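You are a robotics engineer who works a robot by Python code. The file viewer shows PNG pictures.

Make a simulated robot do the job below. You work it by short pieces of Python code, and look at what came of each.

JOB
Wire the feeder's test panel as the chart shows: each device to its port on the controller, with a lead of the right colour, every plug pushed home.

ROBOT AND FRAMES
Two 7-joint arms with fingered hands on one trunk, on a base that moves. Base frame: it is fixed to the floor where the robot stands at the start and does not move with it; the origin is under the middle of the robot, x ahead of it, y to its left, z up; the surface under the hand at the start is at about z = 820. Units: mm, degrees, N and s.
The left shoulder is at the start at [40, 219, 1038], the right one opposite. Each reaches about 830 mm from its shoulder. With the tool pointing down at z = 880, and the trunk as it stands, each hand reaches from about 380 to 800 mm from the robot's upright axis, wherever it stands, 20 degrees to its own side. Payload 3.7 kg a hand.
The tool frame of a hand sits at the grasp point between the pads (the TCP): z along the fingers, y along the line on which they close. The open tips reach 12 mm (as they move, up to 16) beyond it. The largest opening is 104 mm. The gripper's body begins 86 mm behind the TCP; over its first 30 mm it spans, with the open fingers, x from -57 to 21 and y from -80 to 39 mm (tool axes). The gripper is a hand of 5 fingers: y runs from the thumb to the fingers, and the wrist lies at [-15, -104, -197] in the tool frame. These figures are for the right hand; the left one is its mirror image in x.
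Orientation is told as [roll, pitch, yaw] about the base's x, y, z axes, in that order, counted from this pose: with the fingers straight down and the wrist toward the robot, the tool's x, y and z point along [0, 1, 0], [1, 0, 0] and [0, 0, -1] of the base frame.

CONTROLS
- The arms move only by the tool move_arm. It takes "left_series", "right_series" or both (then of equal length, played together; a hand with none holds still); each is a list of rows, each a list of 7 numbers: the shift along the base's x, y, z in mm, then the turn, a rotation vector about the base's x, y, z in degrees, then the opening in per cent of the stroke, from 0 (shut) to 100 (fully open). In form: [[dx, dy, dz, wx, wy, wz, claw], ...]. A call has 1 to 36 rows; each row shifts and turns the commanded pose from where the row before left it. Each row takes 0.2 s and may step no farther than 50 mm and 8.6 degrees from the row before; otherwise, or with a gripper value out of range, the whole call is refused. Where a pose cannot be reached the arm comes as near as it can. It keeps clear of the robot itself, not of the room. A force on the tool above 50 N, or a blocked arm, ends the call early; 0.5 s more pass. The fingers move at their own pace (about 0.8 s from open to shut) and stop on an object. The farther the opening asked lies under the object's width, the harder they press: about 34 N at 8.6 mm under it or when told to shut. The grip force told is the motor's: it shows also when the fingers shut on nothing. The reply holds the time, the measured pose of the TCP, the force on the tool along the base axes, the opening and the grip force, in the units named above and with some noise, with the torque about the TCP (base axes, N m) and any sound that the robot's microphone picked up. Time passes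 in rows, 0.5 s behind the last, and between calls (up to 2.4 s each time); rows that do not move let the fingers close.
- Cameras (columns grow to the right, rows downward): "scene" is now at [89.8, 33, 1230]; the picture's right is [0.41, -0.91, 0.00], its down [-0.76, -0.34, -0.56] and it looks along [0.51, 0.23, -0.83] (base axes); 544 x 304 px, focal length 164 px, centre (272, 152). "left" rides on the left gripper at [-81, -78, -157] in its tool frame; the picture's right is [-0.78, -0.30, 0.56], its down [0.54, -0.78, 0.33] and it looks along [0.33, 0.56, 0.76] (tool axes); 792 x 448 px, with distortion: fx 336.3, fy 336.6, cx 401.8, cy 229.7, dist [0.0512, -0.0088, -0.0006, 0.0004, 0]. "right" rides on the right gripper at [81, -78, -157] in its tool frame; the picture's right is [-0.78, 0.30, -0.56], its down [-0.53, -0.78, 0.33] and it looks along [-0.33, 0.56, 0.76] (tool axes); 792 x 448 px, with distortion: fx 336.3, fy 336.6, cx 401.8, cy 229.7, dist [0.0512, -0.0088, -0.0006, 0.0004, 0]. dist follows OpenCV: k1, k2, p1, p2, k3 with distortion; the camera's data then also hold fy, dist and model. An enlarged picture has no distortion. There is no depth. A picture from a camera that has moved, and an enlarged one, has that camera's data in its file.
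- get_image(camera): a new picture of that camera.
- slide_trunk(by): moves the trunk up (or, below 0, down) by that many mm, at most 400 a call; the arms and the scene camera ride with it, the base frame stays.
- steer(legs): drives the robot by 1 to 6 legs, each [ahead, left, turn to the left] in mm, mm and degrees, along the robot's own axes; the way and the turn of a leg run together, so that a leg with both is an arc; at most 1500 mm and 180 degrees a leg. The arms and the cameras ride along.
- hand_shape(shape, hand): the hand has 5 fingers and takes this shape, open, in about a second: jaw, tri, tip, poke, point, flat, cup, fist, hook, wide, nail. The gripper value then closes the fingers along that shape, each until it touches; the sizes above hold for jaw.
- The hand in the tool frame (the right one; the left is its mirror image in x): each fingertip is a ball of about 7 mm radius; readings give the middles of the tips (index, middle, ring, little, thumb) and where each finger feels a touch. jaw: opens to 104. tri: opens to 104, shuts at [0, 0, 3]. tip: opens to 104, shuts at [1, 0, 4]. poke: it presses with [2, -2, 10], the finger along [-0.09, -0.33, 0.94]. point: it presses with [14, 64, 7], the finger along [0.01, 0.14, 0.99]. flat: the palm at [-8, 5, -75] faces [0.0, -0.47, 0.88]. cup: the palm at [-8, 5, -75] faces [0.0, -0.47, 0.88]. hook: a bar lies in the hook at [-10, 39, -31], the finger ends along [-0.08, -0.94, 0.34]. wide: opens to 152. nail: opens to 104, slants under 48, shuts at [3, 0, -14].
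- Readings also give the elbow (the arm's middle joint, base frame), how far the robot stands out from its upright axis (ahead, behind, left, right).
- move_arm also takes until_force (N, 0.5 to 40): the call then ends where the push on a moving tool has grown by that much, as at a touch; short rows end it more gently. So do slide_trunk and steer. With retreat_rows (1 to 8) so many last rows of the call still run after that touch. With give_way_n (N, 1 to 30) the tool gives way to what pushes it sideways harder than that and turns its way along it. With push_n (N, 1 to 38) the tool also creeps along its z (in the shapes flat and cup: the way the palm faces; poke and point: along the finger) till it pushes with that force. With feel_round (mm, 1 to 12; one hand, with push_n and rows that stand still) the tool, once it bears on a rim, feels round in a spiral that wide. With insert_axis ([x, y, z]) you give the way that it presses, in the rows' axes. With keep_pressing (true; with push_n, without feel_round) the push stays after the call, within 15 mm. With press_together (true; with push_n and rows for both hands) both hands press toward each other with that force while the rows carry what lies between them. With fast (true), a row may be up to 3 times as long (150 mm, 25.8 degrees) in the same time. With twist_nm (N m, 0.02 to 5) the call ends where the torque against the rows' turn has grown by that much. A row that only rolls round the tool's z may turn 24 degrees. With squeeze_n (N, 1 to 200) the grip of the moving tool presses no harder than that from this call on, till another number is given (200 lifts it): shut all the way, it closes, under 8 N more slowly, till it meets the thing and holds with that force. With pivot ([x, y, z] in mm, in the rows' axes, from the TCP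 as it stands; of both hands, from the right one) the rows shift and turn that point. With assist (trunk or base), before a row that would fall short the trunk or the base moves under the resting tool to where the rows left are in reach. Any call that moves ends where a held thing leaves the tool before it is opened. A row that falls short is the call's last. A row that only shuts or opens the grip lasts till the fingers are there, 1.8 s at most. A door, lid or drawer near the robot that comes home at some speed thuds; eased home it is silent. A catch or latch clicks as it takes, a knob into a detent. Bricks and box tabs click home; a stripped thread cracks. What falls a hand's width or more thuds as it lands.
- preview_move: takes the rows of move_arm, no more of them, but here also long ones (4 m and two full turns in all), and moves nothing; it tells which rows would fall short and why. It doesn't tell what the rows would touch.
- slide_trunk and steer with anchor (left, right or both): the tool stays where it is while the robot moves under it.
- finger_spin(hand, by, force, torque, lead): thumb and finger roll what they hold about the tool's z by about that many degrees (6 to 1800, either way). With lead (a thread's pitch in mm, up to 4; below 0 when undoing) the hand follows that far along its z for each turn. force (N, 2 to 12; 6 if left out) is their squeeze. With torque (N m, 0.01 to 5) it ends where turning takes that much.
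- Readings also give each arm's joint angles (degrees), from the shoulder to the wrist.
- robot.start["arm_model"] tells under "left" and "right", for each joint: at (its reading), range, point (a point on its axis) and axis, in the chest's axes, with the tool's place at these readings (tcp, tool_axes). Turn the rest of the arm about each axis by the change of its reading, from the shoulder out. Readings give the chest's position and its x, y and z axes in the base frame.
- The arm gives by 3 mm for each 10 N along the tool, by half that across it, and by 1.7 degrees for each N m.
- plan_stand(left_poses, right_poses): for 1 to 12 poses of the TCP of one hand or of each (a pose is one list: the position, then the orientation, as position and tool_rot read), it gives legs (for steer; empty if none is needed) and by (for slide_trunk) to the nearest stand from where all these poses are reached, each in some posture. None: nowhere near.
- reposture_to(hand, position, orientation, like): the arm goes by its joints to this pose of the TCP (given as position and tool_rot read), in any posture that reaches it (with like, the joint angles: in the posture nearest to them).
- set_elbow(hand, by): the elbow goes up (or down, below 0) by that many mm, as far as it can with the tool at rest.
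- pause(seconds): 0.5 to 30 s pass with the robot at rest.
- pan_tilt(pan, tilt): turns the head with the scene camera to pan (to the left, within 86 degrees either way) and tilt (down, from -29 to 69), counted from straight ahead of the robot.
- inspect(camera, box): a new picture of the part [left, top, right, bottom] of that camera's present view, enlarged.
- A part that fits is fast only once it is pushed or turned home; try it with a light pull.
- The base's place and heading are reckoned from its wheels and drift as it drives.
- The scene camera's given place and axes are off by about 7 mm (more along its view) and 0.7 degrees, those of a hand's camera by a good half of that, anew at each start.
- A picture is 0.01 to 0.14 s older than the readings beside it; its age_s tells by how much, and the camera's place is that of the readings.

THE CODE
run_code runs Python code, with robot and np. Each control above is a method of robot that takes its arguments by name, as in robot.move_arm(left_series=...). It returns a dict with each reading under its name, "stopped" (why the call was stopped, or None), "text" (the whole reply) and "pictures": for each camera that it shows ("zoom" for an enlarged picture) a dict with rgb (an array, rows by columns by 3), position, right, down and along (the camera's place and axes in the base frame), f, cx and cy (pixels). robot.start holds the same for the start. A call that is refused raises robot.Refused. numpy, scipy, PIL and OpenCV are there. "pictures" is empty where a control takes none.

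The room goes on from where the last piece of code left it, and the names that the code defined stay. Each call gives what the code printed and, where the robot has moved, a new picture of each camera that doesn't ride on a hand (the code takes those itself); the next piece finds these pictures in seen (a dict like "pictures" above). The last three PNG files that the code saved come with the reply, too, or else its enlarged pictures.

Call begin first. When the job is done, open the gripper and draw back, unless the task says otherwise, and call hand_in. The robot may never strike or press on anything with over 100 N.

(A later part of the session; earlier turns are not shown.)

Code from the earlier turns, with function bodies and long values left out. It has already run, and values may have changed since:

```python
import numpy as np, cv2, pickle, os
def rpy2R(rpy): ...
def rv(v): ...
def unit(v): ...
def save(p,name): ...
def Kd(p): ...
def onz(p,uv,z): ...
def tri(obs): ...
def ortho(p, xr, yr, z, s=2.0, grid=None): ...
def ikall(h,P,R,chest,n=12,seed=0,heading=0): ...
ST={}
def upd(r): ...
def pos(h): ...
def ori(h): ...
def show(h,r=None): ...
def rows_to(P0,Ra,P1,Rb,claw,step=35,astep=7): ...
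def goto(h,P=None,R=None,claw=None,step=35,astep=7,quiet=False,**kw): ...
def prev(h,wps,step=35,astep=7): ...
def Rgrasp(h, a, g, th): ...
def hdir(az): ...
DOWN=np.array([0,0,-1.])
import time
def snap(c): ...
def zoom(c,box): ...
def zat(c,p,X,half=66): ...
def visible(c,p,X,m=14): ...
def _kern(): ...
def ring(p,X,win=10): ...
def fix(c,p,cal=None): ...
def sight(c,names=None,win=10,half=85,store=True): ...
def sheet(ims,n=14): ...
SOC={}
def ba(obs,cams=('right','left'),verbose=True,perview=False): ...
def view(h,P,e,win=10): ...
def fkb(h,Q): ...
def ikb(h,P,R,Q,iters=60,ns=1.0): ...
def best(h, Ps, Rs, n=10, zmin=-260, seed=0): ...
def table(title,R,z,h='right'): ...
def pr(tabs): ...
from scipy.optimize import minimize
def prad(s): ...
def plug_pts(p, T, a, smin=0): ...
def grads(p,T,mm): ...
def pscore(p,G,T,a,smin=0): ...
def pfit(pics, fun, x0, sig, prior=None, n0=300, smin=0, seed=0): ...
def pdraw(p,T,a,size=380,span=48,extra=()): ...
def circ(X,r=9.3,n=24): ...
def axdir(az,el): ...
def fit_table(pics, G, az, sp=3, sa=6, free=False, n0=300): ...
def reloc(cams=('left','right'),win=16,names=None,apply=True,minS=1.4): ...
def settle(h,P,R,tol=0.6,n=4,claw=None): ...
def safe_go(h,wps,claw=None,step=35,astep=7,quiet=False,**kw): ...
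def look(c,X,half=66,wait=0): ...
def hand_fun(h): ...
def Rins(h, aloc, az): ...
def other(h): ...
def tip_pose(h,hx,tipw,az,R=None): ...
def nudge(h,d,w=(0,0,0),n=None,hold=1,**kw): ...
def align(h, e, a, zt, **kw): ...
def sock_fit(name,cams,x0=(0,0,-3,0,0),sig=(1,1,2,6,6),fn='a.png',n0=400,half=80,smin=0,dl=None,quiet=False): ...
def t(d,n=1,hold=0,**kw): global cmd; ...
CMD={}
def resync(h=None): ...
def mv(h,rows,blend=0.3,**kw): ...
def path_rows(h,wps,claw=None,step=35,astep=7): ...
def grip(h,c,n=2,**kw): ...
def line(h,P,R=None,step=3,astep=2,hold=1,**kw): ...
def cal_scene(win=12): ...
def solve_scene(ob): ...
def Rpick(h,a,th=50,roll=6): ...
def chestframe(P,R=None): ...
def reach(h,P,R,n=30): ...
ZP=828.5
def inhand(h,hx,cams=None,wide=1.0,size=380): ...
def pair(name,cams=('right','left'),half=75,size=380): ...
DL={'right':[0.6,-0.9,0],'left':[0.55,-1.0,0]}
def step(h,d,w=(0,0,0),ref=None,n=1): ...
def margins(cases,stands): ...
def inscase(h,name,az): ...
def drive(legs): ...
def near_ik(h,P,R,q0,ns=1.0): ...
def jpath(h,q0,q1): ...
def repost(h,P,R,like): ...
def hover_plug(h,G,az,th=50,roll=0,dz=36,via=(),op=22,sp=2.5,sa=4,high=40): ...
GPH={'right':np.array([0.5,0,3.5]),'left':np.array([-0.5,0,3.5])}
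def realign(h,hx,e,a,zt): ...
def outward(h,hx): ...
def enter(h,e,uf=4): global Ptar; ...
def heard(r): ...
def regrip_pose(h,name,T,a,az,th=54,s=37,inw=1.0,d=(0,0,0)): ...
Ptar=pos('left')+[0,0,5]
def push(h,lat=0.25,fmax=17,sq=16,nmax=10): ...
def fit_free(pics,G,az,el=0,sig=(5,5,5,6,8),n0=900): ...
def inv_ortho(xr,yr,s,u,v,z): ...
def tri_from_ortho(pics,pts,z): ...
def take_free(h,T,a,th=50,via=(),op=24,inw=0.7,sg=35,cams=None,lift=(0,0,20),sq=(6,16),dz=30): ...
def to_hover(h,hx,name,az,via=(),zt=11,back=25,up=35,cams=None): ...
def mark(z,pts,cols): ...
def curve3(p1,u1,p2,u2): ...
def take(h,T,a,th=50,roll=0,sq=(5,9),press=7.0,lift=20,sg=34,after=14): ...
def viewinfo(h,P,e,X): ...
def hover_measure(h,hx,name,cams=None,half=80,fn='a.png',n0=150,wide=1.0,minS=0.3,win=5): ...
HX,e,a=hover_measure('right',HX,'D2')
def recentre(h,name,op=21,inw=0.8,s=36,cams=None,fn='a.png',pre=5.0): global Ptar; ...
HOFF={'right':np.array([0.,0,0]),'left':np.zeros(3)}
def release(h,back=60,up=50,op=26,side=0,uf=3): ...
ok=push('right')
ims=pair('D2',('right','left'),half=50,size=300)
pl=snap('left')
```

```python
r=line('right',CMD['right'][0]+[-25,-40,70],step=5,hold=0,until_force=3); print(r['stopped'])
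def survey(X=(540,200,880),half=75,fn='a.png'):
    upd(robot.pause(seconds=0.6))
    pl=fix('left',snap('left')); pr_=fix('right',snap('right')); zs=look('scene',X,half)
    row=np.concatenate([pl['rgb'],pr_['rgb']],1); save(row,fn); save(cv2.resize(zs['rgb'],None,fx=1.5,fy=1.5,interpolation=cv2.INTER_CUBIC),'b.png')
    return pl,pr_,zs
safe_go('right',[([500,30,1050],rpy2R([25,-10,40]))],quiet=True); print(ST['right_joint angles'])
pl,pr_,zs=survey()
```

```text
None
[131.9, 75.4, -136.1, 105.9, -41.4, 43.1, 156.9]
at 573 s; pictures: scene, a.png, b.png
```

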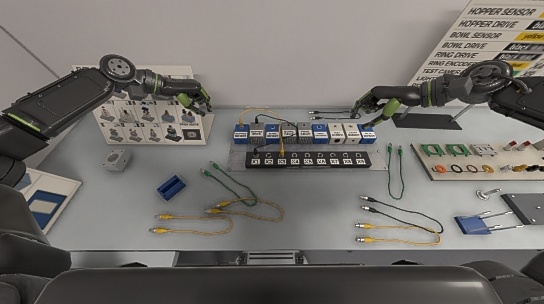

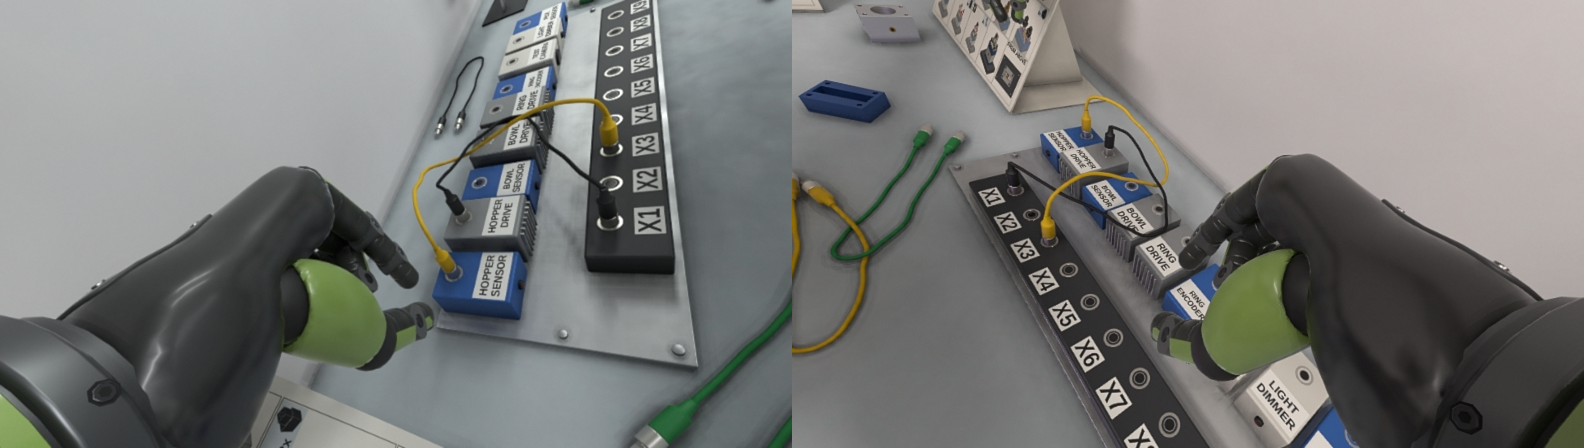

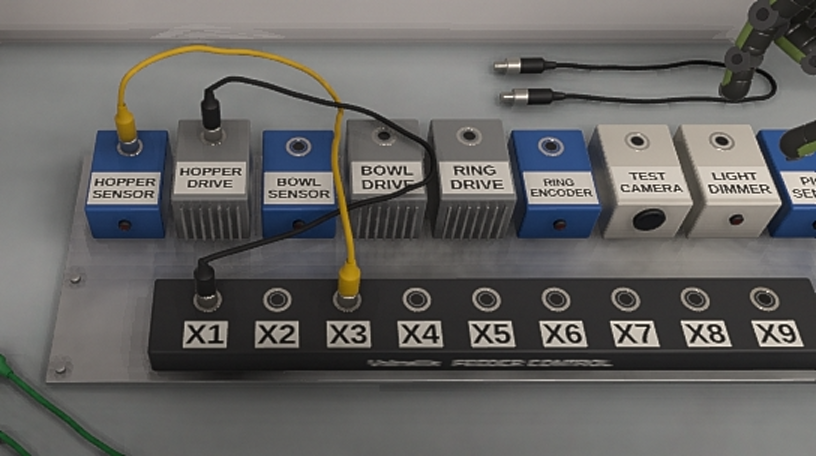

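```python
Cb=curve3(pl,[(600,190),(570,160),(545,135),(520,118),(490,132),(465,155),(442,185)],pr_,[(220,165),(250,182),(290,205),(325,226),(355,237),(374,228),(374,205),(360,175),(343,142),(322,127)])
print(Cb.round(0))
safe_go('left',[([480,520,1060],rpy2R([-15,-5,-20]))],quiet=True)
drive([[-170,0,0]])
ps=fix('scene',snap('scene'))
zs=look('scene',[320,440,830],60)
save(ortho(zs,(170,480),(210,690),ZP,2.6,20),'a.png')
```

```text
[[486. 337. 896.   0.]
 [518. 288. 889.   0.]
 [555. 230. 879.   0.]
 [596. 184. 876.   0.]
 [632. 202. 875.   0.]
 [646. 258. 888.   0.]
 [636. 338. 917.   0.]]
drive None [-135.4, 228.4, 4.8] []
at 577 s; pictures: scene, a.png
```

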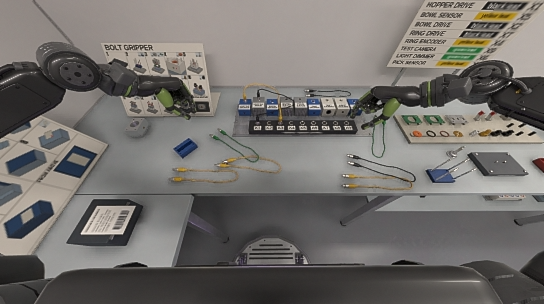

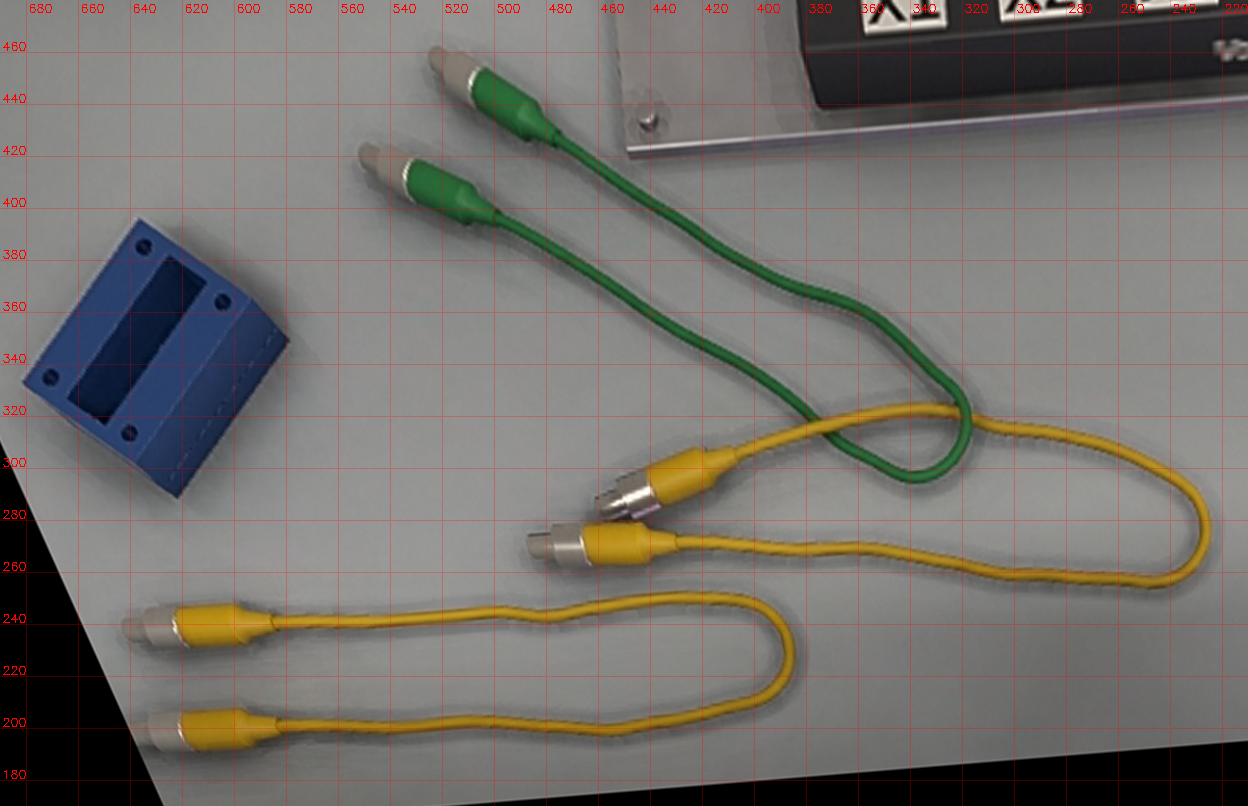

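```python
Rv=rpy2R([0,0,40])
print(prev('right',[([282,255,900],Rv),([282,255,832],Rv),([300,0,832],Rv)])['text'].split('\n')[0])
q=near_ik('right',[330,150,1000],Rv,[70,40,-70,110,60,-60,50])
print(ST['right_joint angles'],pos('right'))
jpath('right',np.array(ST['right_joint angles']),q)
```

```text
right hand would fall short: row 3, 4, 5, 6, 7, 8, 9 (row 3: joint 3, 7 at its end (1 is at the shoulder); short by 17.0 mm and 2.0 degrees; another posture of the arm reaches the last pose; with assist the robot looks for a place from which the rows are in reach)
err 0.000 margin 24 q [ 83.  51. -79. 120.  67. -66.  36.] elbow [ 156. -201. 1162.] wrist [ 260.   71. 1197.]
[131.8, 75.4, -136.1, 105.9, -41.3, 42.9, 156.9] [ 327.8   11.9 1048.6]
[ 329.   11. 1050.] [ 289. -149. 1201.] [  30. -281. 1237.]
[ 360.   64. 1093.] [ 293. -118. 1205.] [  47. -274. 1240.]
[ 390.  101. 1131.] [ 296.  -86. 1207.] [  65. -265. 1239.]
[ 418.  124. 1152.] [ 295.  -55. 1207.] [  84. -256. 1235.]
[ 439.  136. 1151.] [ 292.  -24. 1205.] [ 102. -246. 1227.]
[ 446.  141. 1126.] [ 287.    4. 1203.] [ 118. -235. 1215.]
[ 432.  146. 1084.] [ 279.   30. 1200.] [ 134. -224. 1200.]
[ 392.  150. 1038.] [ 270.   53. 1198.] [ 146. -213. 1182.]
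[ 330.  150. 1000.] [ 260.   71. 1197.] [ 156. -201. 1162.]
at 577 s; pictures: scene
```

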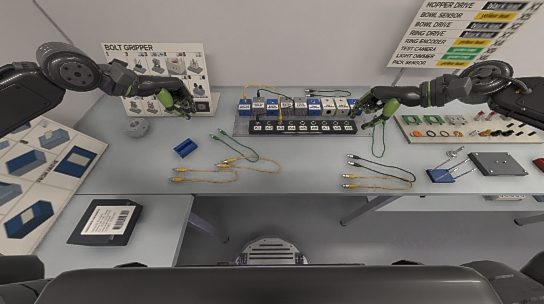

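```python
repost('right',[330,130,1020],Rv,q)
safe_go('right',[([283,258,900],Rv),([283,258,848],Rv)],claw=3,quiet=True)
r=line('right',[283,258,824],step=2.5,hold=0,until_force=2); show('right',r)
z0=pos('right')[2]
r=line('right',[295,148,z0-0.3],step=8,hold=1); show('right',r)
zs=look('scene',[320,330,830],70,0.5)
save(ortho(zs,(170,480),(80,690),ZP,2.0,50),'a.png')
```

```text
right t 580.0 P [330.8, 129.5, 1021.0] rpy [-0.2, 0.0, 40.0] F [0.3, 0.3, 0.3] T [0.01, -0.01, -0.01] w 27.9 gf 0.1 q [82.6, 54.8, -74.7, 120.5, 71.7, -68.2, 32.2] 
   elbow [140.4, -212.5, 1167.1]
right t 584.7 P [283.1, 258.2, 831.8] rpy [0.0, 0.2, 40.3] F [-0.2, 1.0, 0.6] T [-0.01, 0.03, 0.01] w 2.6 gf 0.1 q [61.5, 32.1, -88.7, 114.0, 32.8, -63.5, 54.9] STOP:stopped in row 8 (right hand): the force on the tool changed by as much as was asked; the commanded pose now lies on the row's line, as far along as the tool got
   > right joints allow a turn about the tool's z of: [120.0, -210.0]
   > stopped in row 8 (right hand): the force on the tool changed by as much as was asked; the commanded pose now lies on the row's line, as far along as the tool got
right t 587.9 P [293.1, 145.1, 831.4] rpy [0.1, 0.1, 40.2] F [-0.8, 0.8, 2.9] T [0.08, -0.02, 0.01] w 3.9 gf 0.0 q [61.3, 52.1, -88.6, 119.2, 38.6, -51.2, 44.9] 
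   > right_touch: [[4.0, 10.2, 11.9], -, -, -, -]
   > right joints allow a turn about the tool's z of: [130.0, -200.0]
at 588 s; pictures: scene, a.png
```

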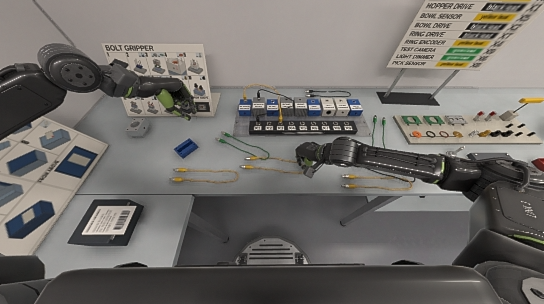

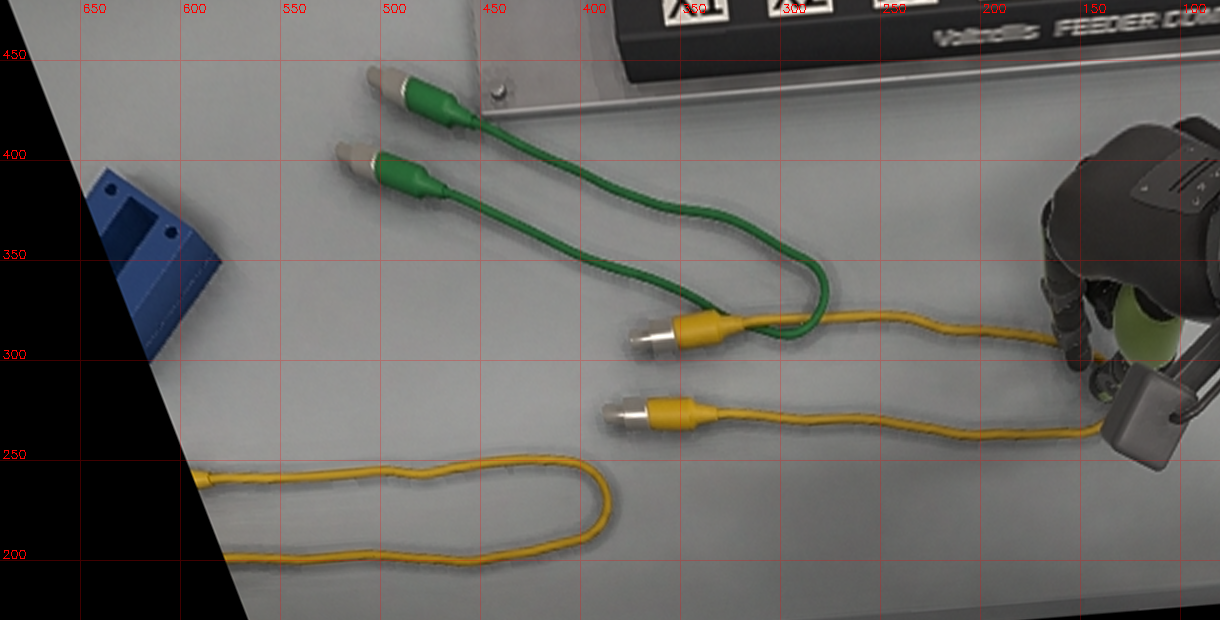

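```python
r=line('right',[312,48,z0-0.2],step=8,hold=1); show('right',r)
line('right',[310,58,z0+3],step=5,hold=0); safe_go('right',[([310,58,900],None),([330,-20,980],None)],quiet=True)
zs=look('scene',[320,270,830],70,0.5)
save(ortho(zs,(170,480),(0,610),ZP,2.0,50),'a.png')
```

```text
right t 591.7 P [313.5, 49.5, 833.3] rpy [0.0, 0.1, 40.3] F [-1.1, 0.9, 4.5] T [-0.01, 0.0, -0.03] w 3.0 gf 0.0 q [63.0, 66.5, -89.6, 115.6, 52.8, -38.4, 26.7] 
   > right joints allow a turn about the tool's z of: [140.0, -190.0]
at 596 s; pictures: scene, a.png
```

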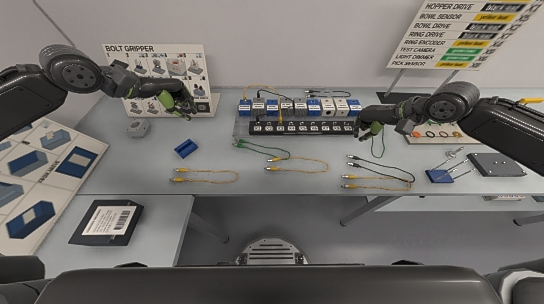

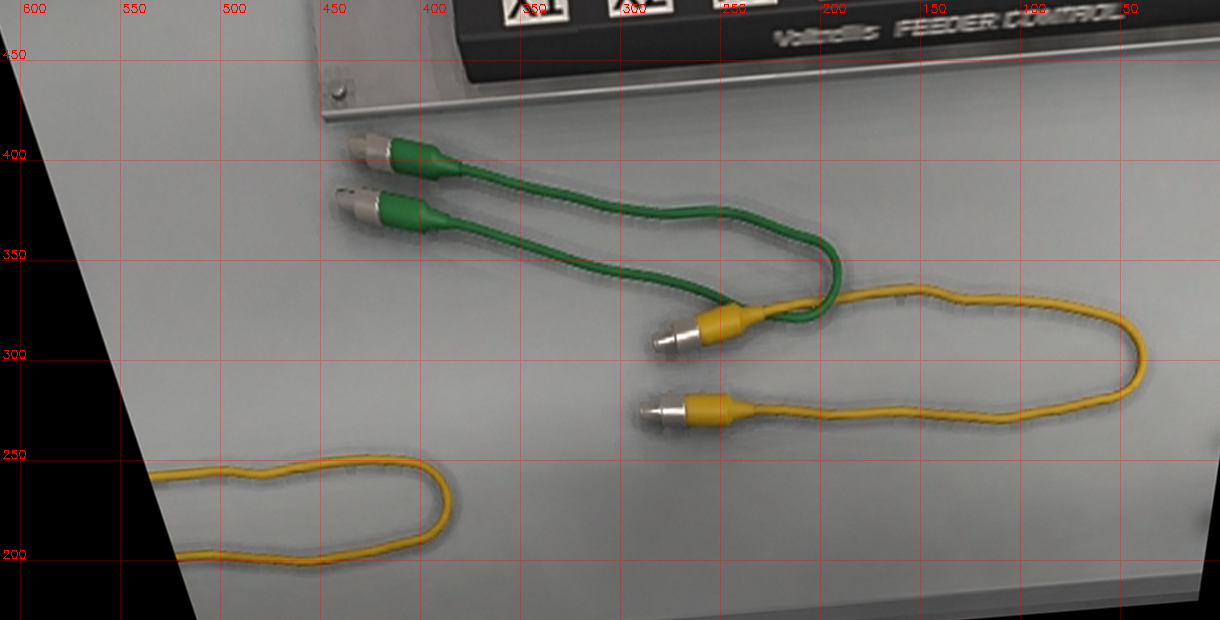

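```python
Rp=Rpick('right',hdir(89),50,0)
print(prev('right',[([270,250,900],Rp),([275,253,831],Rp),([300,200,1000],Rp),([340,190,1330],Rp)])['text'].split('\n')[0])
T,a,im=hover_plug('right',[275,256],89,sp=3.5)
ok=take('right',T,a)
HX,ims=inhand('right',[0,0.3,4.5,50,0],cams=['right','left'])
save(np.concatenate([im]+ims,1),'a.png')
```

```text
every row is in reach
plug [272.9  257.55  90.19] score 59 q [45.3, 44.0, -81.2, 127.4, 8.0, -57.3, 113.4] elbow [114.2, -171.8, 1019.3]
touch at [273.2 254.8 831.5] rel [0.28 0.88 0.64] True rot err [ 0.2   0.1  -0.19]
pressed [ 0.88  0.28 -0.46] F 6.2 [[-1.1, 9.4, 5.2], None, None, None, [0.1, -8.1, 4.3]]
closed 5 18.6 5.3 [[-2.9, 10.7, 7.2], None, None, None, [-0.7, -10.1, 6.2]] [0.6, -0.32, 5.41]
closed 9 14.8 9.8 [[-0.7, 8.5, 5.0], None, None, None, [1.3, -8.0, 3.9]] [0.19, -0.88, 5.0]
lifted 15.3 3.8 [0.5, 12.7, 3.2] [1.0, -13.1, 2.3] 
firm 15.2 6.0 [[1.5, 6.5, 2.8], None, None, None, [0.7, -7.0, 2.7]]
in hand [ 0.01  1.49  5.4  50.66 -2.81] score 84 outward 3.3 held at 34.8 w 15.2 gf 6.2
at 612 s; pictures: scene, a.png
```

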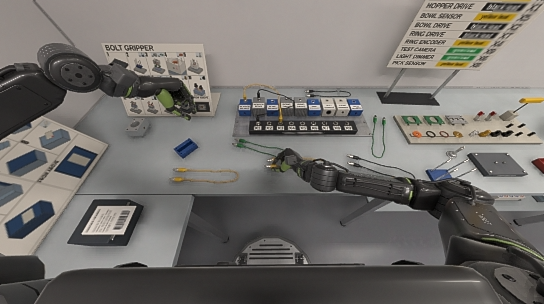

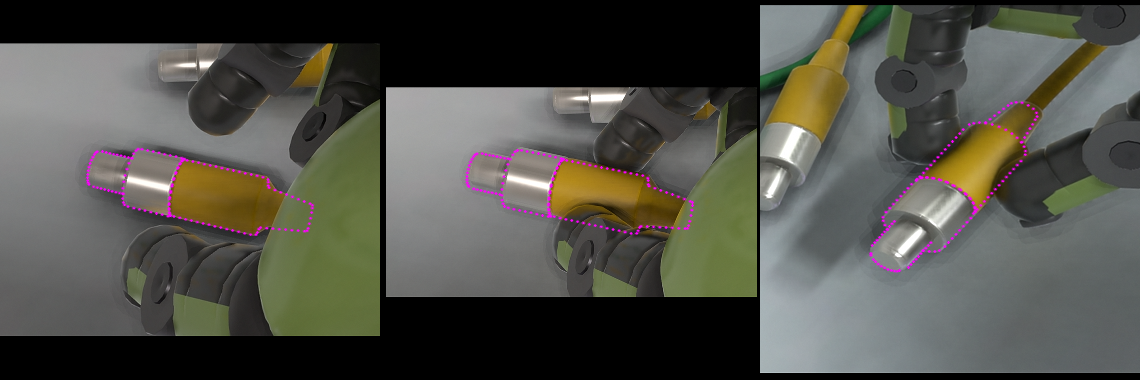

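```python
safe_go('right',[([285,220,950],None),([310,170,1180],None)],step=22,quiet=True)
a1=look('scene',[330,250,850],80)
safe_go('right',[([320,170,1320],None)],step=14,quiet=True)
a2=look('scene',[330,250,850],80,0.8); print(ST['right_grip_width'],ST['right_gripper_force'])
save(np.concatenate([a1['rgb'],a2['rgb']],1),'a.png'); save(snap('left'),'l.png')
```

```text
13.2 6.4
at 621 s; pictures: scene, a.png, l.png
```

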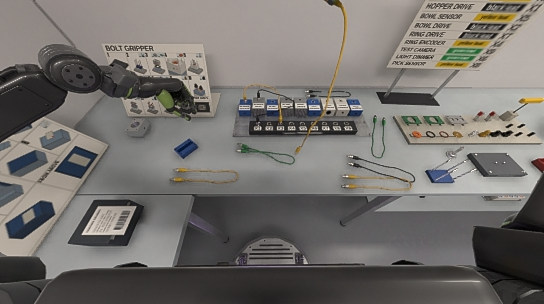

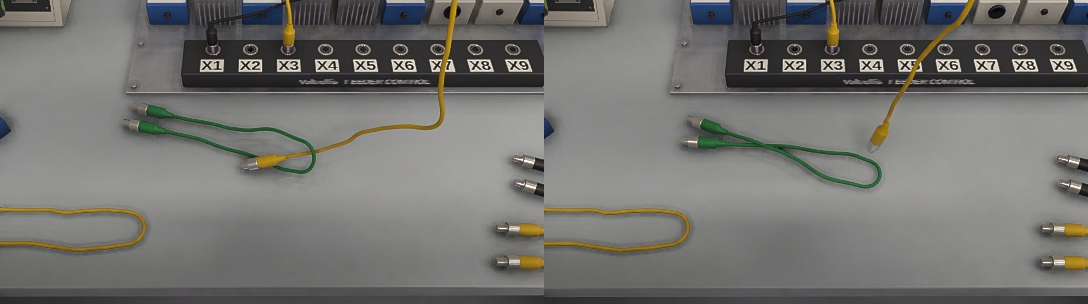

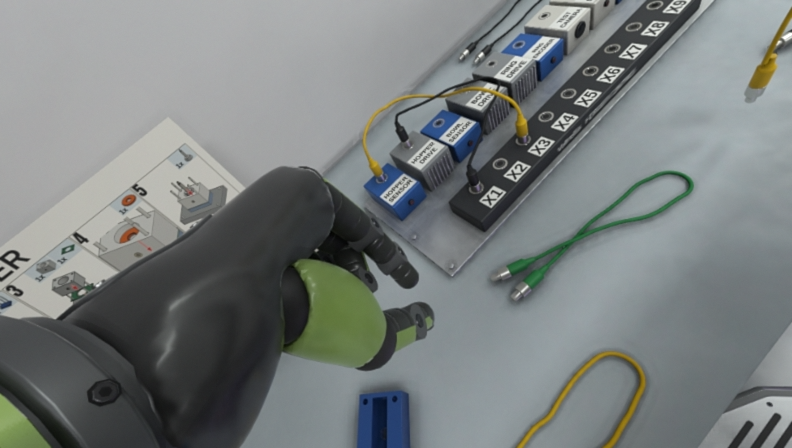

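```python
pl=fix('left',snap('left')); ps=fix('scene',snap('scene'))
Xh,e_=tri([(pl,(748,100)),(ps,(296,156))]); print(Xh,e_)
off=pos('right')-Xh; P1=np.array([285,135,822])+off
Tl,al=hand_fun('right')[1](HX); Ri=Rins('right',al,25); Rp=ori('right')
safe_go('right',[(P1+[0,0,25],None),(P1+[0,0,-3],None)],step=12,quiet=True)
safe_go('right',[(P1+[5,-50,-35],None),(P1+[20,-130,-150],None)],step=16,quiet=True)
safe_go('left',[([430,400,1020],rpy2R([-20,-10,-35]))],quiet=True)
IM=reloc(cams=('left',),win=8)
HX,e,a=to_hover('right',HX,'X5',22,via=[([400,60,1000],'R')])
```

```text
[289.13 174.03 927.82] [12.3 12.3]
left [ 1.92 -1.41  0.  ] 14
reloc [ 1.94 -1.39  0.01] n 14 res 0.3052077361343258
  ring right 4.06 [1.69 0.5 ]  ring left 2.79 [-1.07 -0.3 ]
  hx [-1.94  0.4   6.82 61.27  7.41] score 54 tip-socket [-6.8   1.76 11.02] axis [-0.23  0.1  -0.97]
  outward 5.3 held at 32.9 w 12.7 gf 6.5 q [54.5, 42.3, -61.0, 78.1, 109.4, -39.2, -115.1] elbow [145.8, -166.5, 1055.9]
at 641 s; pictures: scene, a.png
```

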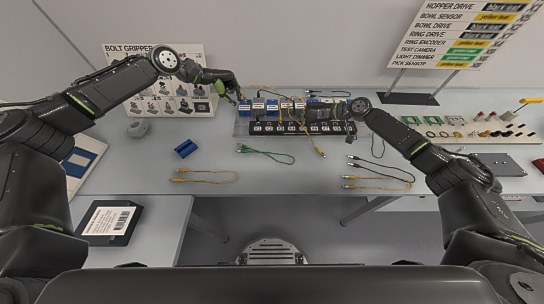

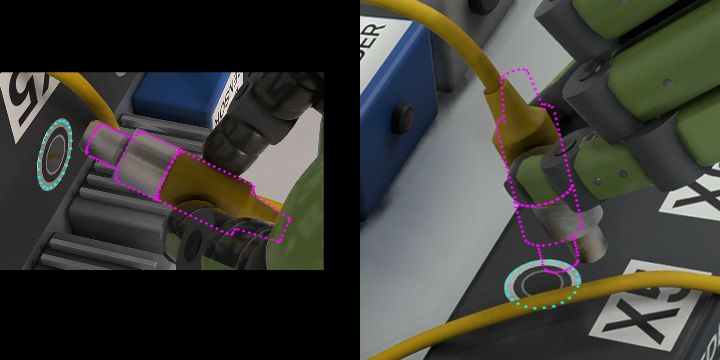

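```python
HX,e,a=hover_measure('right',[-1,0.4,6,78,6],'X5',wide=2.0); print('outward %.1f held at %.1f'%outward('right',HX),ST['right_grip_width'],ST['right_gripper_force'])
pl=fix('left',snap('left')); pr_=fix('right',snap('right')); save(np.concatenate([pl['rgb'],pr_['rgb']],1),'b.png')
```

```text
ring right 4.16 [1.75 0.46]  ring left 2.80 [-1.04 -0.3 ]
  hx [-0.82  0.38  6.88 73.55  2.54] score 96 tip-socket [-13.08  -3.56  11.94] axis [-0.4  -0.05 -0.92]
outward 4.7 held at 32.8 12.7 6.6
at 642 s; pictures: scene, a.png, b.png
```

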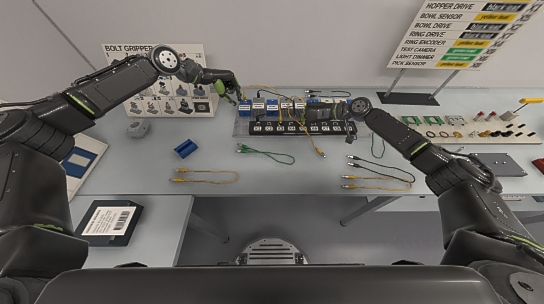

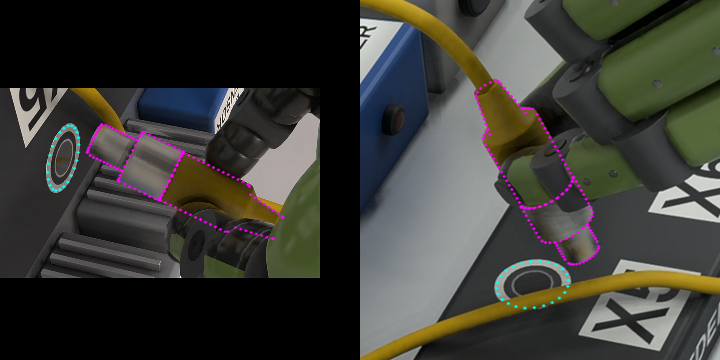

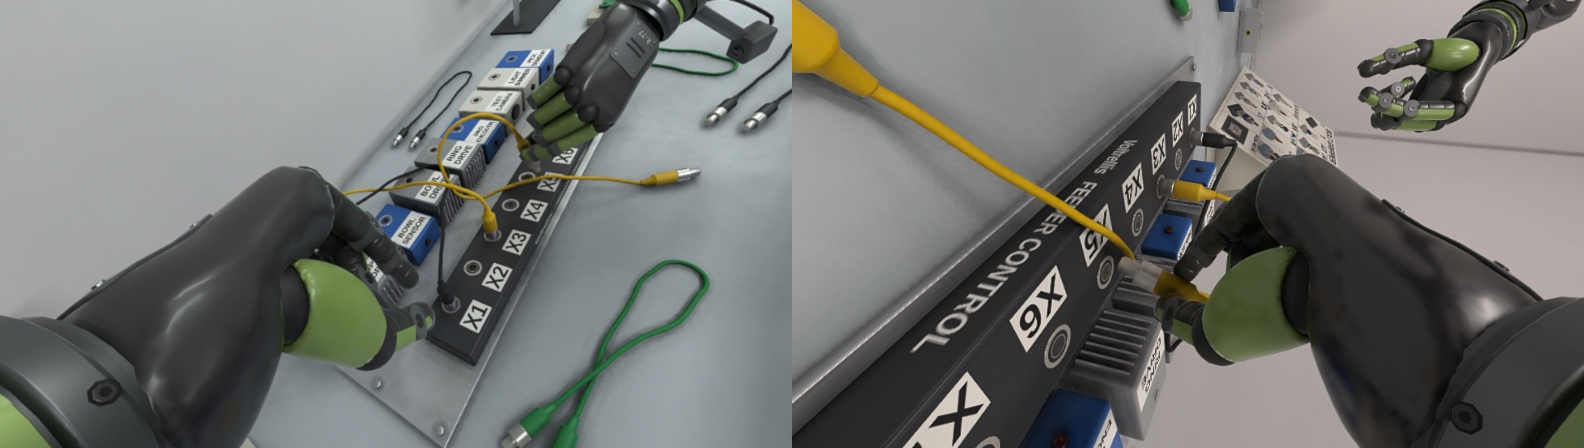

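```python
def tilt_align(h,hx,e,a,zt,thmax=61):
    # as realign, but the hand is never tipped past thmax; returns the plug's remaining axis
    R=ori(h); f=R[:,2].copy(); f[2]=0; f=unit(f); left=max(0,hx[3]-thmax)
    at=unit(DOWN*np.cos(np.radians(left))-f*np.sin(np.radians(left)))
    w=np.cross(a,at); w=unit(w)*np.degrees(np.arcsin(np.linalg.norm(w))) if np.linalg.norm(w)>0.02 else np.zeros(3)
    Tw,_=hand_fun(h)[0](np.array(hx)); arm=pos(h)-Tw
    P=pos(h)+np.array([0,0,zt])-e+rv(w)@arm-arm
    line(h,P,rv(w)@R,step=3,astep=2.5,hold=1); return at
at=tilt_align('right',HX,e,a,8)
HX,e,a=hover_measure('right',HX,'X5',wide=1.3); print('outward %.1f held at %.1f'%outward('right',HX),ST['right_grip_width'],ST['right_gripper_force'])
```

```text
ring right 3.94 [-1.48 -1.13]  ring left 2.82 [-1.01 -0.36]
  hx [ 0.94 -0.3   5.81 70.44  3.04] score 82 tip-socket [2.75 1.58 7.16] axis [-0.15 -0.05 -0.99]
outward 3.6 held at 34.7 13.0 6.6
at 644 s; pictures: scene, a.png
```

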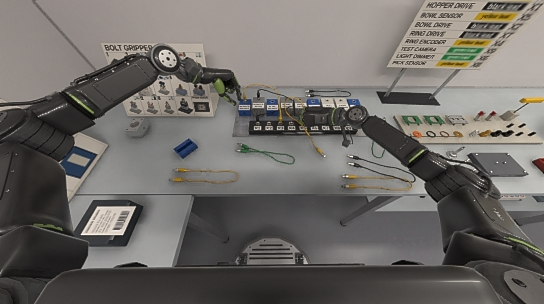

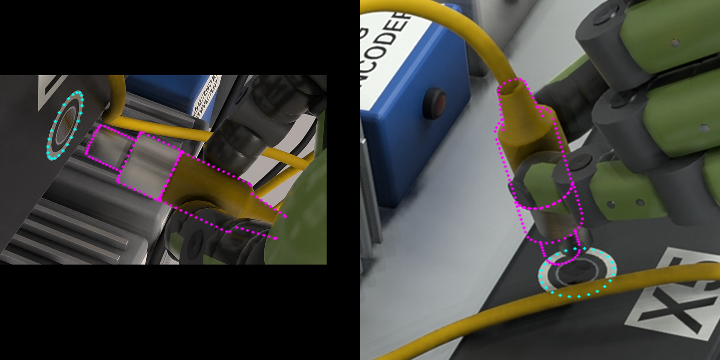

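```python
def pfit(pics,fun,x0,sig,prior=None,n0=300,smin=0,seed=0,keep=6):
    x0=np.array(x0,float); sig=np.array(sig,float); rs=np.random.RandomState(seed)
    T0,_=fun(x0)
    def mk(mm):
        Gs=[grads(p,T0,mm) for p in pics]
        def f(x):
            T,a=fun(x); c=-sum(pscore(p,G,T,a,smin) for p,G in zip(pics,Gs))
            return c+(0.5*(((x-x0)/prior)**2).sum() if prior is not None else 0)
        return f
    f=mk(0.8); X=x0+rs.randn(n0,len(x0))*sig; X[0]=x0
    c=np.array([f(x) for x in X]); X=X[np.argsort(c)[:keep]]
    def nm(f,x,st,it):
        return minimize(f,x,method='Nelder-Mead',options=dict(initial_simplex=np.r_[[x],x+np.diag(st)],maxfev=it,xatol=0.03,fatol=0.03))
    st=np.minimum(sig*0.5,2.0)
    X=[nm(f,x,st,30*len(x0)).x for x in X]
    f=mk(0.3); rr=[nm(f,x,st*0.5,35*len(x0)) for x in X]; r=min(rr,key=lambda r:r.fun)
    for k in range(4):   # restarts round the best
        r2=nm(f,r.x+rs.randn(len(x0))*sig*0.45*(k>0),st*0.7*rs.choice([-1,1],len(x0)),45*len(x0))
        if r2.fun<r.fun: r=r2
    return r.x,-r.fun
t0=time.time()
HX,e,a=hover_measure('right',[0,0,6,75,3],'X5',wide=1.3); print('outward %.1f held at %.1f'%outward('right',HX),time.time()-t0)
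```

```text
ring right 3.97 [-1.48 -1.28]  ring left 2.78 [-0.98 -0.39]
  hx [ 1.75 -1.18  4.69 74.76  1.7 ] score 91 tip-socket [-0.27 -1.31  7.56] axis [-0.22 -0.1  -0.97]
outward 2.1 held at 34.3 18.551682710647583
at 645 s; pictures: scene, a.png
```

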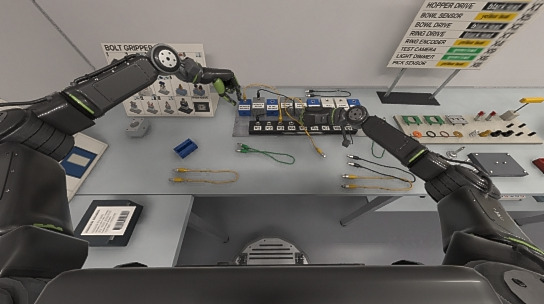

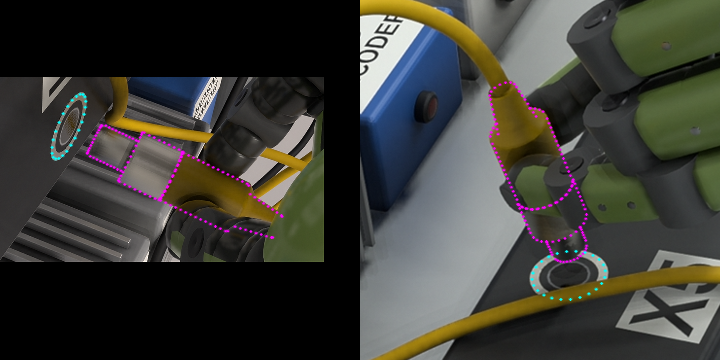

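```python
def enter_lean(h,e,a,L=34):
    global Ptar
    grip(h,0,n=1,squeeze_n=11)
    Ptar=pos(h)-e
    line(h,Ptar+[0,0,3],step=2,hold=1); print('  above',pos(h)-Ptar)
    r=line(h,Ptar+[0,0,-5],step=1.2,hold=0,until_force=2); r=grip(h,0,n=2); print('  touched',pos(h)-Ptar,r[h+'_mean force'])
    back=np.r_[a[:2]*L,0]; n=max(1,int(np.ceil(np.linalg.norm(back)/2.2)))
    Ptar=Ptar+back+[0,0,L*(1+a[2])]
    for k in range(n):
        F=r[h+'_mean force'][2]
        r=step(h,back/n+[0,0,-1.5 if F<2 else -0.5 if F<3.5 else 0])
enter_lean('right',e,a)
T,a=sock_fit('X5',['right','left'],x0=(0,0,-3,3,1),sig=(0.8,0.8,2,5,4),smin=4,dl=DL,n0=300)
```

```text
above [ 0.93 -0.71  3.66]
  touched [-1.17  0.59 -2.64] [-0.29, 0.33, 0.87]
d [-1.83 -0.87 -1.5 ] -> [ 4.15  2.96 -3.92] F [0.26, 0.29, 2.47] w 11.3 gf 11.1 [1.6, 12.4, 3.9] [2.2, -11.6, 1.3] 
d [-1.83 -0.87 -0.5 ] -> [ 2.65  2.16 -3.52] F [0.19, 0.12, 2.54] w 11.3 gf 11.8 [1.6, 12.4, 3.9] [0.4, -10.7, 2.6] 
d [-1.83 -0.87 -0.5 ] -> [ 1.85  1.96 -5.82] F [0.05, 0.12, 2.77] w 12.0 gf 11.3 [0.7, 11.1, 3.4] [2.0, -10.3, 1.5] 
d [-1.83 -0.87 -0.5 ] -> [-0.25 -0.04 -5.12] F [0.09, 0.52, 2.82] w 12.0 gf 11.0 [0.7, 11.1, 3.4] [2.0, -10.3, 1.5] 
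  tip-socket [-0.03  0.15 -3.36] lean x,y [1.57 2.17] score 77
at 652 s; pictures: scene, a.png
```

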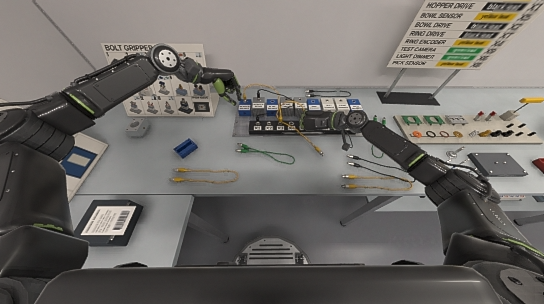

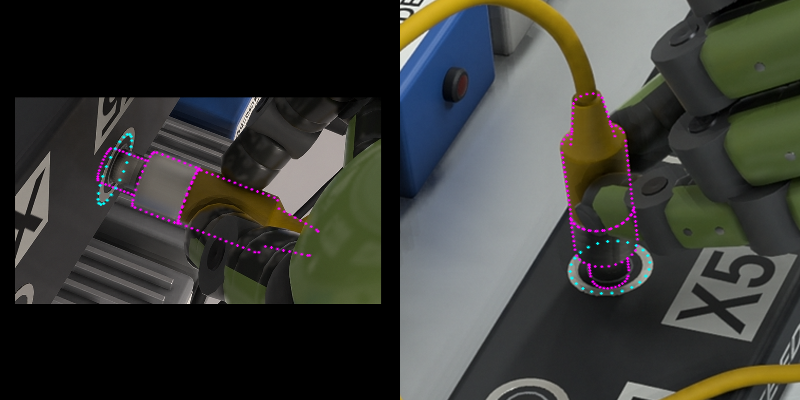

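```python
recentre('right','X5')
ok=push('right')
if ok: release('right',back=60,up=60)
upd(robot.pause(seconds=0.6))
ims=pair('X5',('right','left'),half=50,size=300)
pl=snap('left'); save(np.concatenate([pl['rgb'],np.concatenate([np.concatenate(ims,1),np.zeros((148,600,3),np.uint8)],0)],1),'b.png')
```

```text
pre-push 4.6 N at -6.8
  tip-socket [-0.88  0.95 -4.57] lean x,y [4.33 1.55] score 83
  regrip shift f 7.8 y 1.6 z 2.2
  closed 9.4 15.8 [[4.5, 8.1, 2.0], None, None, None, [1.1, -6.1, 0.8]] [0.18, 0.61, 0.43]
  push -6.4:3.7(0.7,0.1) -7.1:6.2(1.6,0.8) -8.6:7.3(1.6,0.6) -8.4:9.5(1.3,0.7) -11.6:10.2(1.6,0.6) ['heard: snap'] | w 8.6 
  seat force [0.56, 1.12, 9.03] unloaded [-0.11, 1.38, 2.73] 
  clear [0.2, 0.5, 0.4]
at 675 s; pictures: scene, a.png, b.png
```

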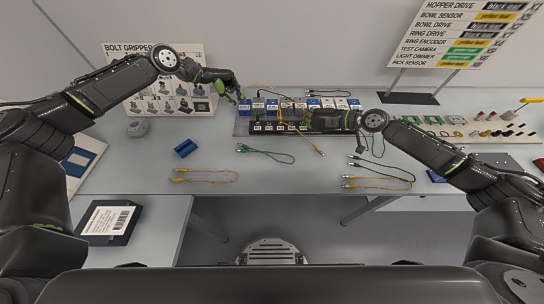

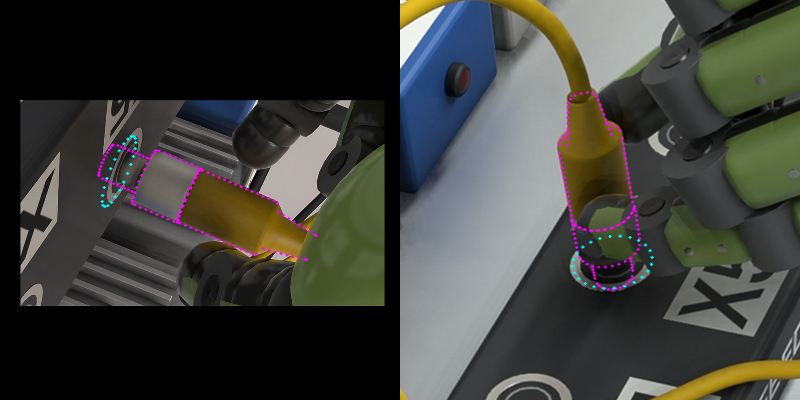

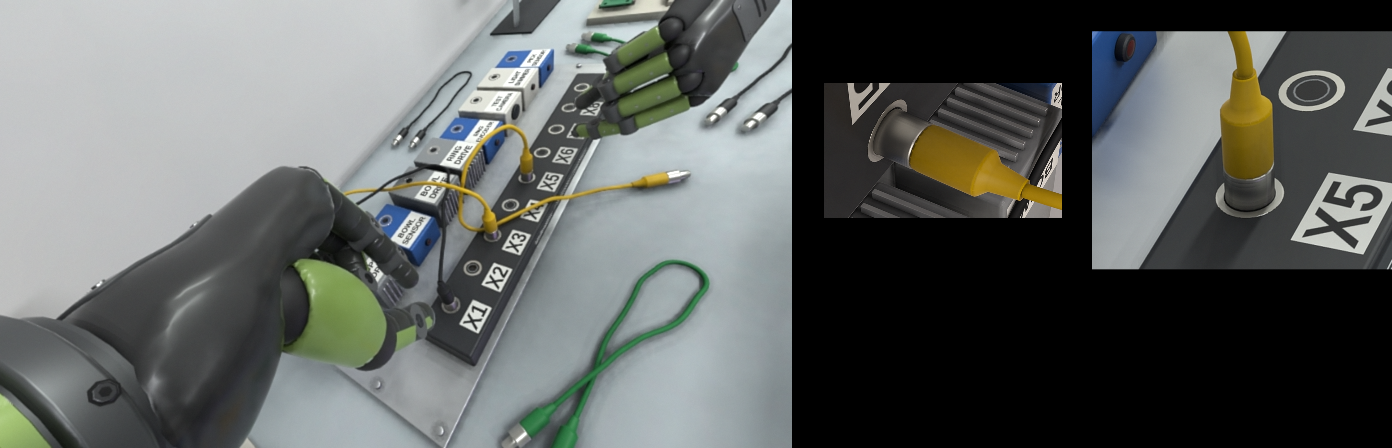

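```python
safe_go('right',[(pos('right')+[-20,-20,50],None),([380,-20,1040],rpy2R([15,0,60]))],quiet=True)
upd(robot.pause(seconds=0.6))
ob,_=cal_scene(win=8); solve_scene(ob)
pl=fix('left',snap('left')); G0=onz(pl,[(660,180)],832)[0]; print(G0)
zs=look('scene',G0,45); zl=look('left',G0,70); zr=look('right',G0,70)
T,a,x=fit_free([zs,zl,zr],G0,220,-5,sig=(4,4,3,8,6),n0=700)
save(np.concatenate([pdraw(z,T,a,300) for z in (zs,zl,zr)],1),'a.png')
Rp=Rpick('right',a,50,0); Pg=T-34*a-Rp@GPH['right']
print(prev('right',[(Pg+[0,0,100],Rp),(Pg,Rp)])['text'].split('\n')[0]); reach('right',Pg,Rp); print(ST['right_joint angles'])
```

```text
scene cal [ 1.85 -9.58 -7.47 -0.65  0.46  0.45] 17 0.1057584083361498
[374.13  75.09 832.  ]
plug [379.27  74.21 828.19 218.53  -2.22] score 166 tip [352.69  53.05 826.87]
right hand would fall short: row 9, 10, 11, 12, 13, 14 (row 9: joint 6 at its end (1 is at the shoulder); short by 6.0 mm and 3.0 degrees; no clear posture reaches the last pose from here; it does with the base 100.0 mm ahead and 0.0 to the left and the trunk moved by -150.0; it does with the tool turned by [0.0, -27.0, 13.0] degrees about the base axes; with assist the robot looks for a place from which the rows are in reach)
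margin -1 q [  76.    7. -104.   30.  124. -110. -105.] elbow [ 230.   25. 1100.] wrist [480. 142. 999.]
[79.5, 61.4, -66.1, 81.8, 114.7, -80.3, -30.4]
at 679 s; pictures: scene, a.png
```

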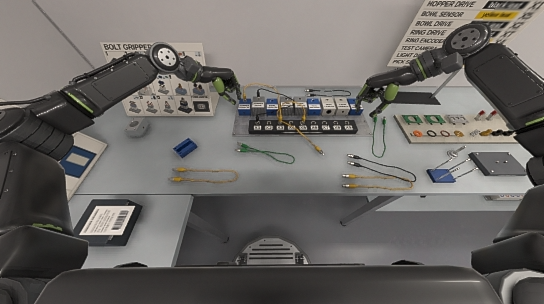

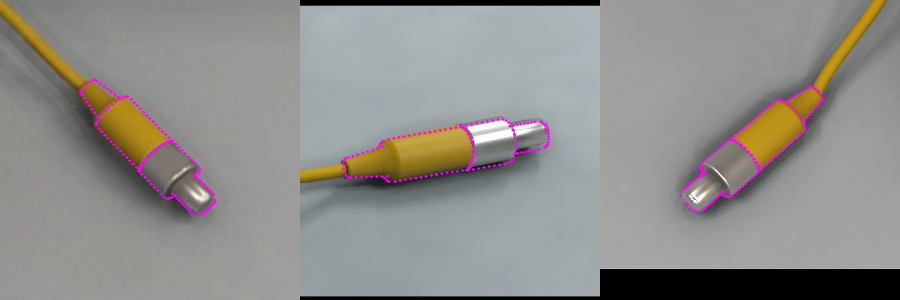

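```python
safe_go('left',[([330,470,1030],rpy2R([-12,-12,-45]))],quiet=True)
safe_go('right',[([280,-20,1040],rpy2R([15,0,90]))],quiet=True)
drive([[170,0,0]])
IM=reloc(win=7)
print(prev('right',[(Pg+[0,0,100],Rp),(Pg,Rp)])['text'].split('\n')[0]); qq=reach('right',Pg,Rp); print(ST['right_joint angles'])
save(sheet(IM),'a.png')
```

```text
drive None [28.3, 248.9, 5.0] []
left [-1.43 -0.57  0.  ] 17
right [-1.37  2.45  0.  ] 4
reloc [-1.29 -0.45  0.17] n 17 res 0.5665720219889866
every row is in reach
margin 24 q [  78.   34. -110.   76.  -51.   91.  103.] elbow [ 370. -107. 1118.] wrist [550.  77. 977.]
[75.6, 66.2, -62.6, 94.3, 123.8, -93.5, -47.7]
at 684 s; pictures: scene, a.png
```

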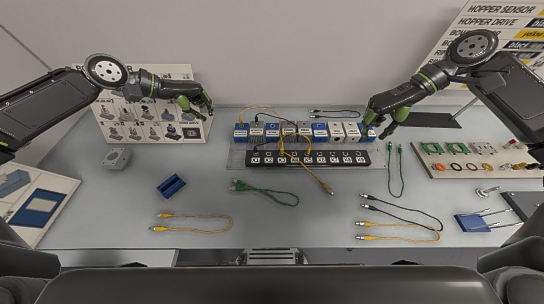

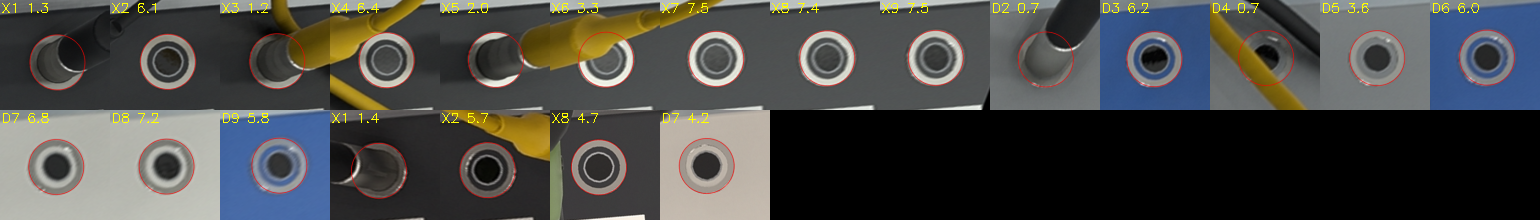

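```python
T,a,im=hover_plug('right',[378,74],218.5,sp=3.5,high=70)
ok=take('right',T,a,after=20)
HX,ims=inhand('right',[0,0.3,4.5,50,0],cams=['right','left'],size=300)
save(np.concatenate([cv2.resize(im,(300,300))]+ims,1),'a.png')
```

```text
plug [376.9   75.89 219.06] score 56 q [70.2, 37.0, -90.5, 76.5, 120.5, -104.2, -69.0] elbow [352.0, -120.2, 1096.8]
touch at [379.8  78.8 832.7] rel [0.08 0.62 1.84] True rot err [ 0.   -0.   -0.06]
pressed [ 0.28  0.62 -0.66] F 6.7 [[-0.2, 8.5, 3.8], None, None, None, [-0.6, -9.3, 4.3]]
closed 5 19.3 5.1 [[-2.5, 9.3, 5.4], None, None, None, [-1.6, -9.4, 6.2]] [0.33, 0.1, 4.04]
closed 9 16.7 8.7 [[0.4, 8.7, 2.7], None, None, None, [0.1, -8.7, 5.0]] [0.22, 0.12, 4.23]
lifted 13.8 4.3 [-0.5, 14.2, 3.9] [-0.8, -12.4, 2.3] 
firm 12.3 9.3 [[-0.2, 8.3, 2.5], None, None, None, [0.4, -6.0, 3.2]]
in hand [-2.46  2.27  9.28 49.53 -5.2 ] score 70 outward 6.9 held at 35.7 w 12.3 gf 9.1
at 700 s; pictures: scene, a.png
```

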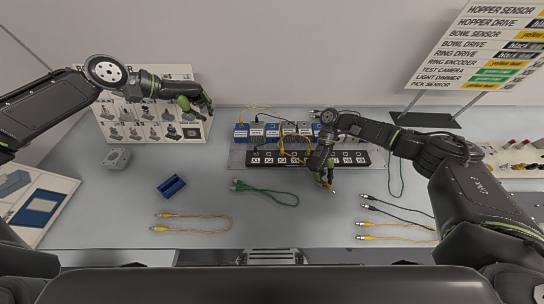

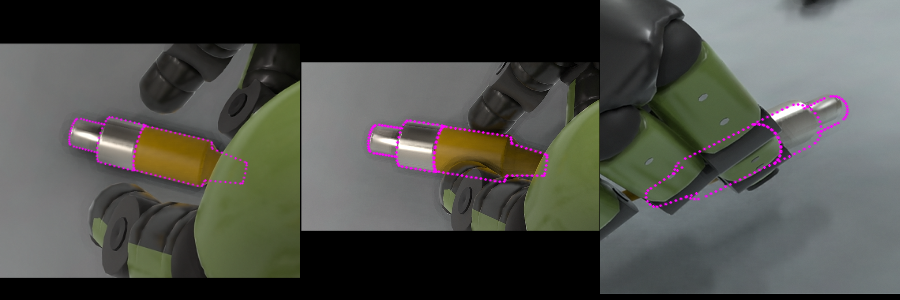

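```python
def gripq(h,n=4):
    C=[]
    for k in range(n):
        r=upd(robot.pause(seconds=0.5)); t=r.get(h+'_touch')
        if t and t[0] and t[4]: C.append([t[0],t[4]])
    if not C: print('no contacts'); return 0
    C=np.mean(C,0); print('  contacts',C[0],C[1],'span %.1f'%np.linalg.norm(C[0]-C[1]),'gf',r[h+'_gripper_force']); return np.linalg.norm(C[0]-C[1])
gripq('right')
HX,ims=inhand('right',[0,0.8,5.5,50,-3],cams=['right'])
Tl,al=hand_fun('right')[1](HX); Ri=Rins('right',al,42)
P,R=tip_pose('right',HX,SOC['D3']+[0,0,11],42)
safe_go('right',[([390,90,930],None),([450,150,1080],Ri),([560,250,1130],Ri),(P+[-12,-6,120],Ri)],step=20,astep=5)
safe_go('left',[([545,500,1010],rpy2R([-10,-15,-55]))],quiet=True)
HX,ims=inhand('right',HX,cams=['right','left'],wide=1.8,size=300)
pl=fix('left',snap('left')); save(np.concatenate([pl['rgb'],np.concatenate([np.concatenate(ims,1),np.zeros((148,600,3),np.uint8)],0)],1),'a.png')
```

```text
contacts [-0.28  7.93  2.88] [ 0.07 -5.9   3.03] span 13.8 gf 8.7
in hand [-1.18  0.8   5.88 46.39 -3.8 ] score 50 outward 3.3 held at 34.8 w 12.3 gf 9.1
right t 711.0 P [610.7, 276.3, 1030.9] rpy [-46.0, -3.7, 128.3] F [-0.1, 0.2, 0.2] T [-0.02, 0.01, 0.01] w 12.2 gf 8.7 q [73.5, 31.9, -65.0, 80.2, 112.0, -56.9, -102.7] 
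   > right_touch: [[0.3, 8.7, 4.2], -, -, -, [-0.2, -6.1, 3.0]]
   > right joints allow a turn about the tool's z of: [50.0, -210.0]
   elbow [369.4, -98.3, 1115.3]
in hand [-0.33 -0.56  5.49 46.57 -2.26] score 83 outward 2.4 held at 35.2 w 12.2 gf 9.1
at 713 s; pictures: scene, a.png
```

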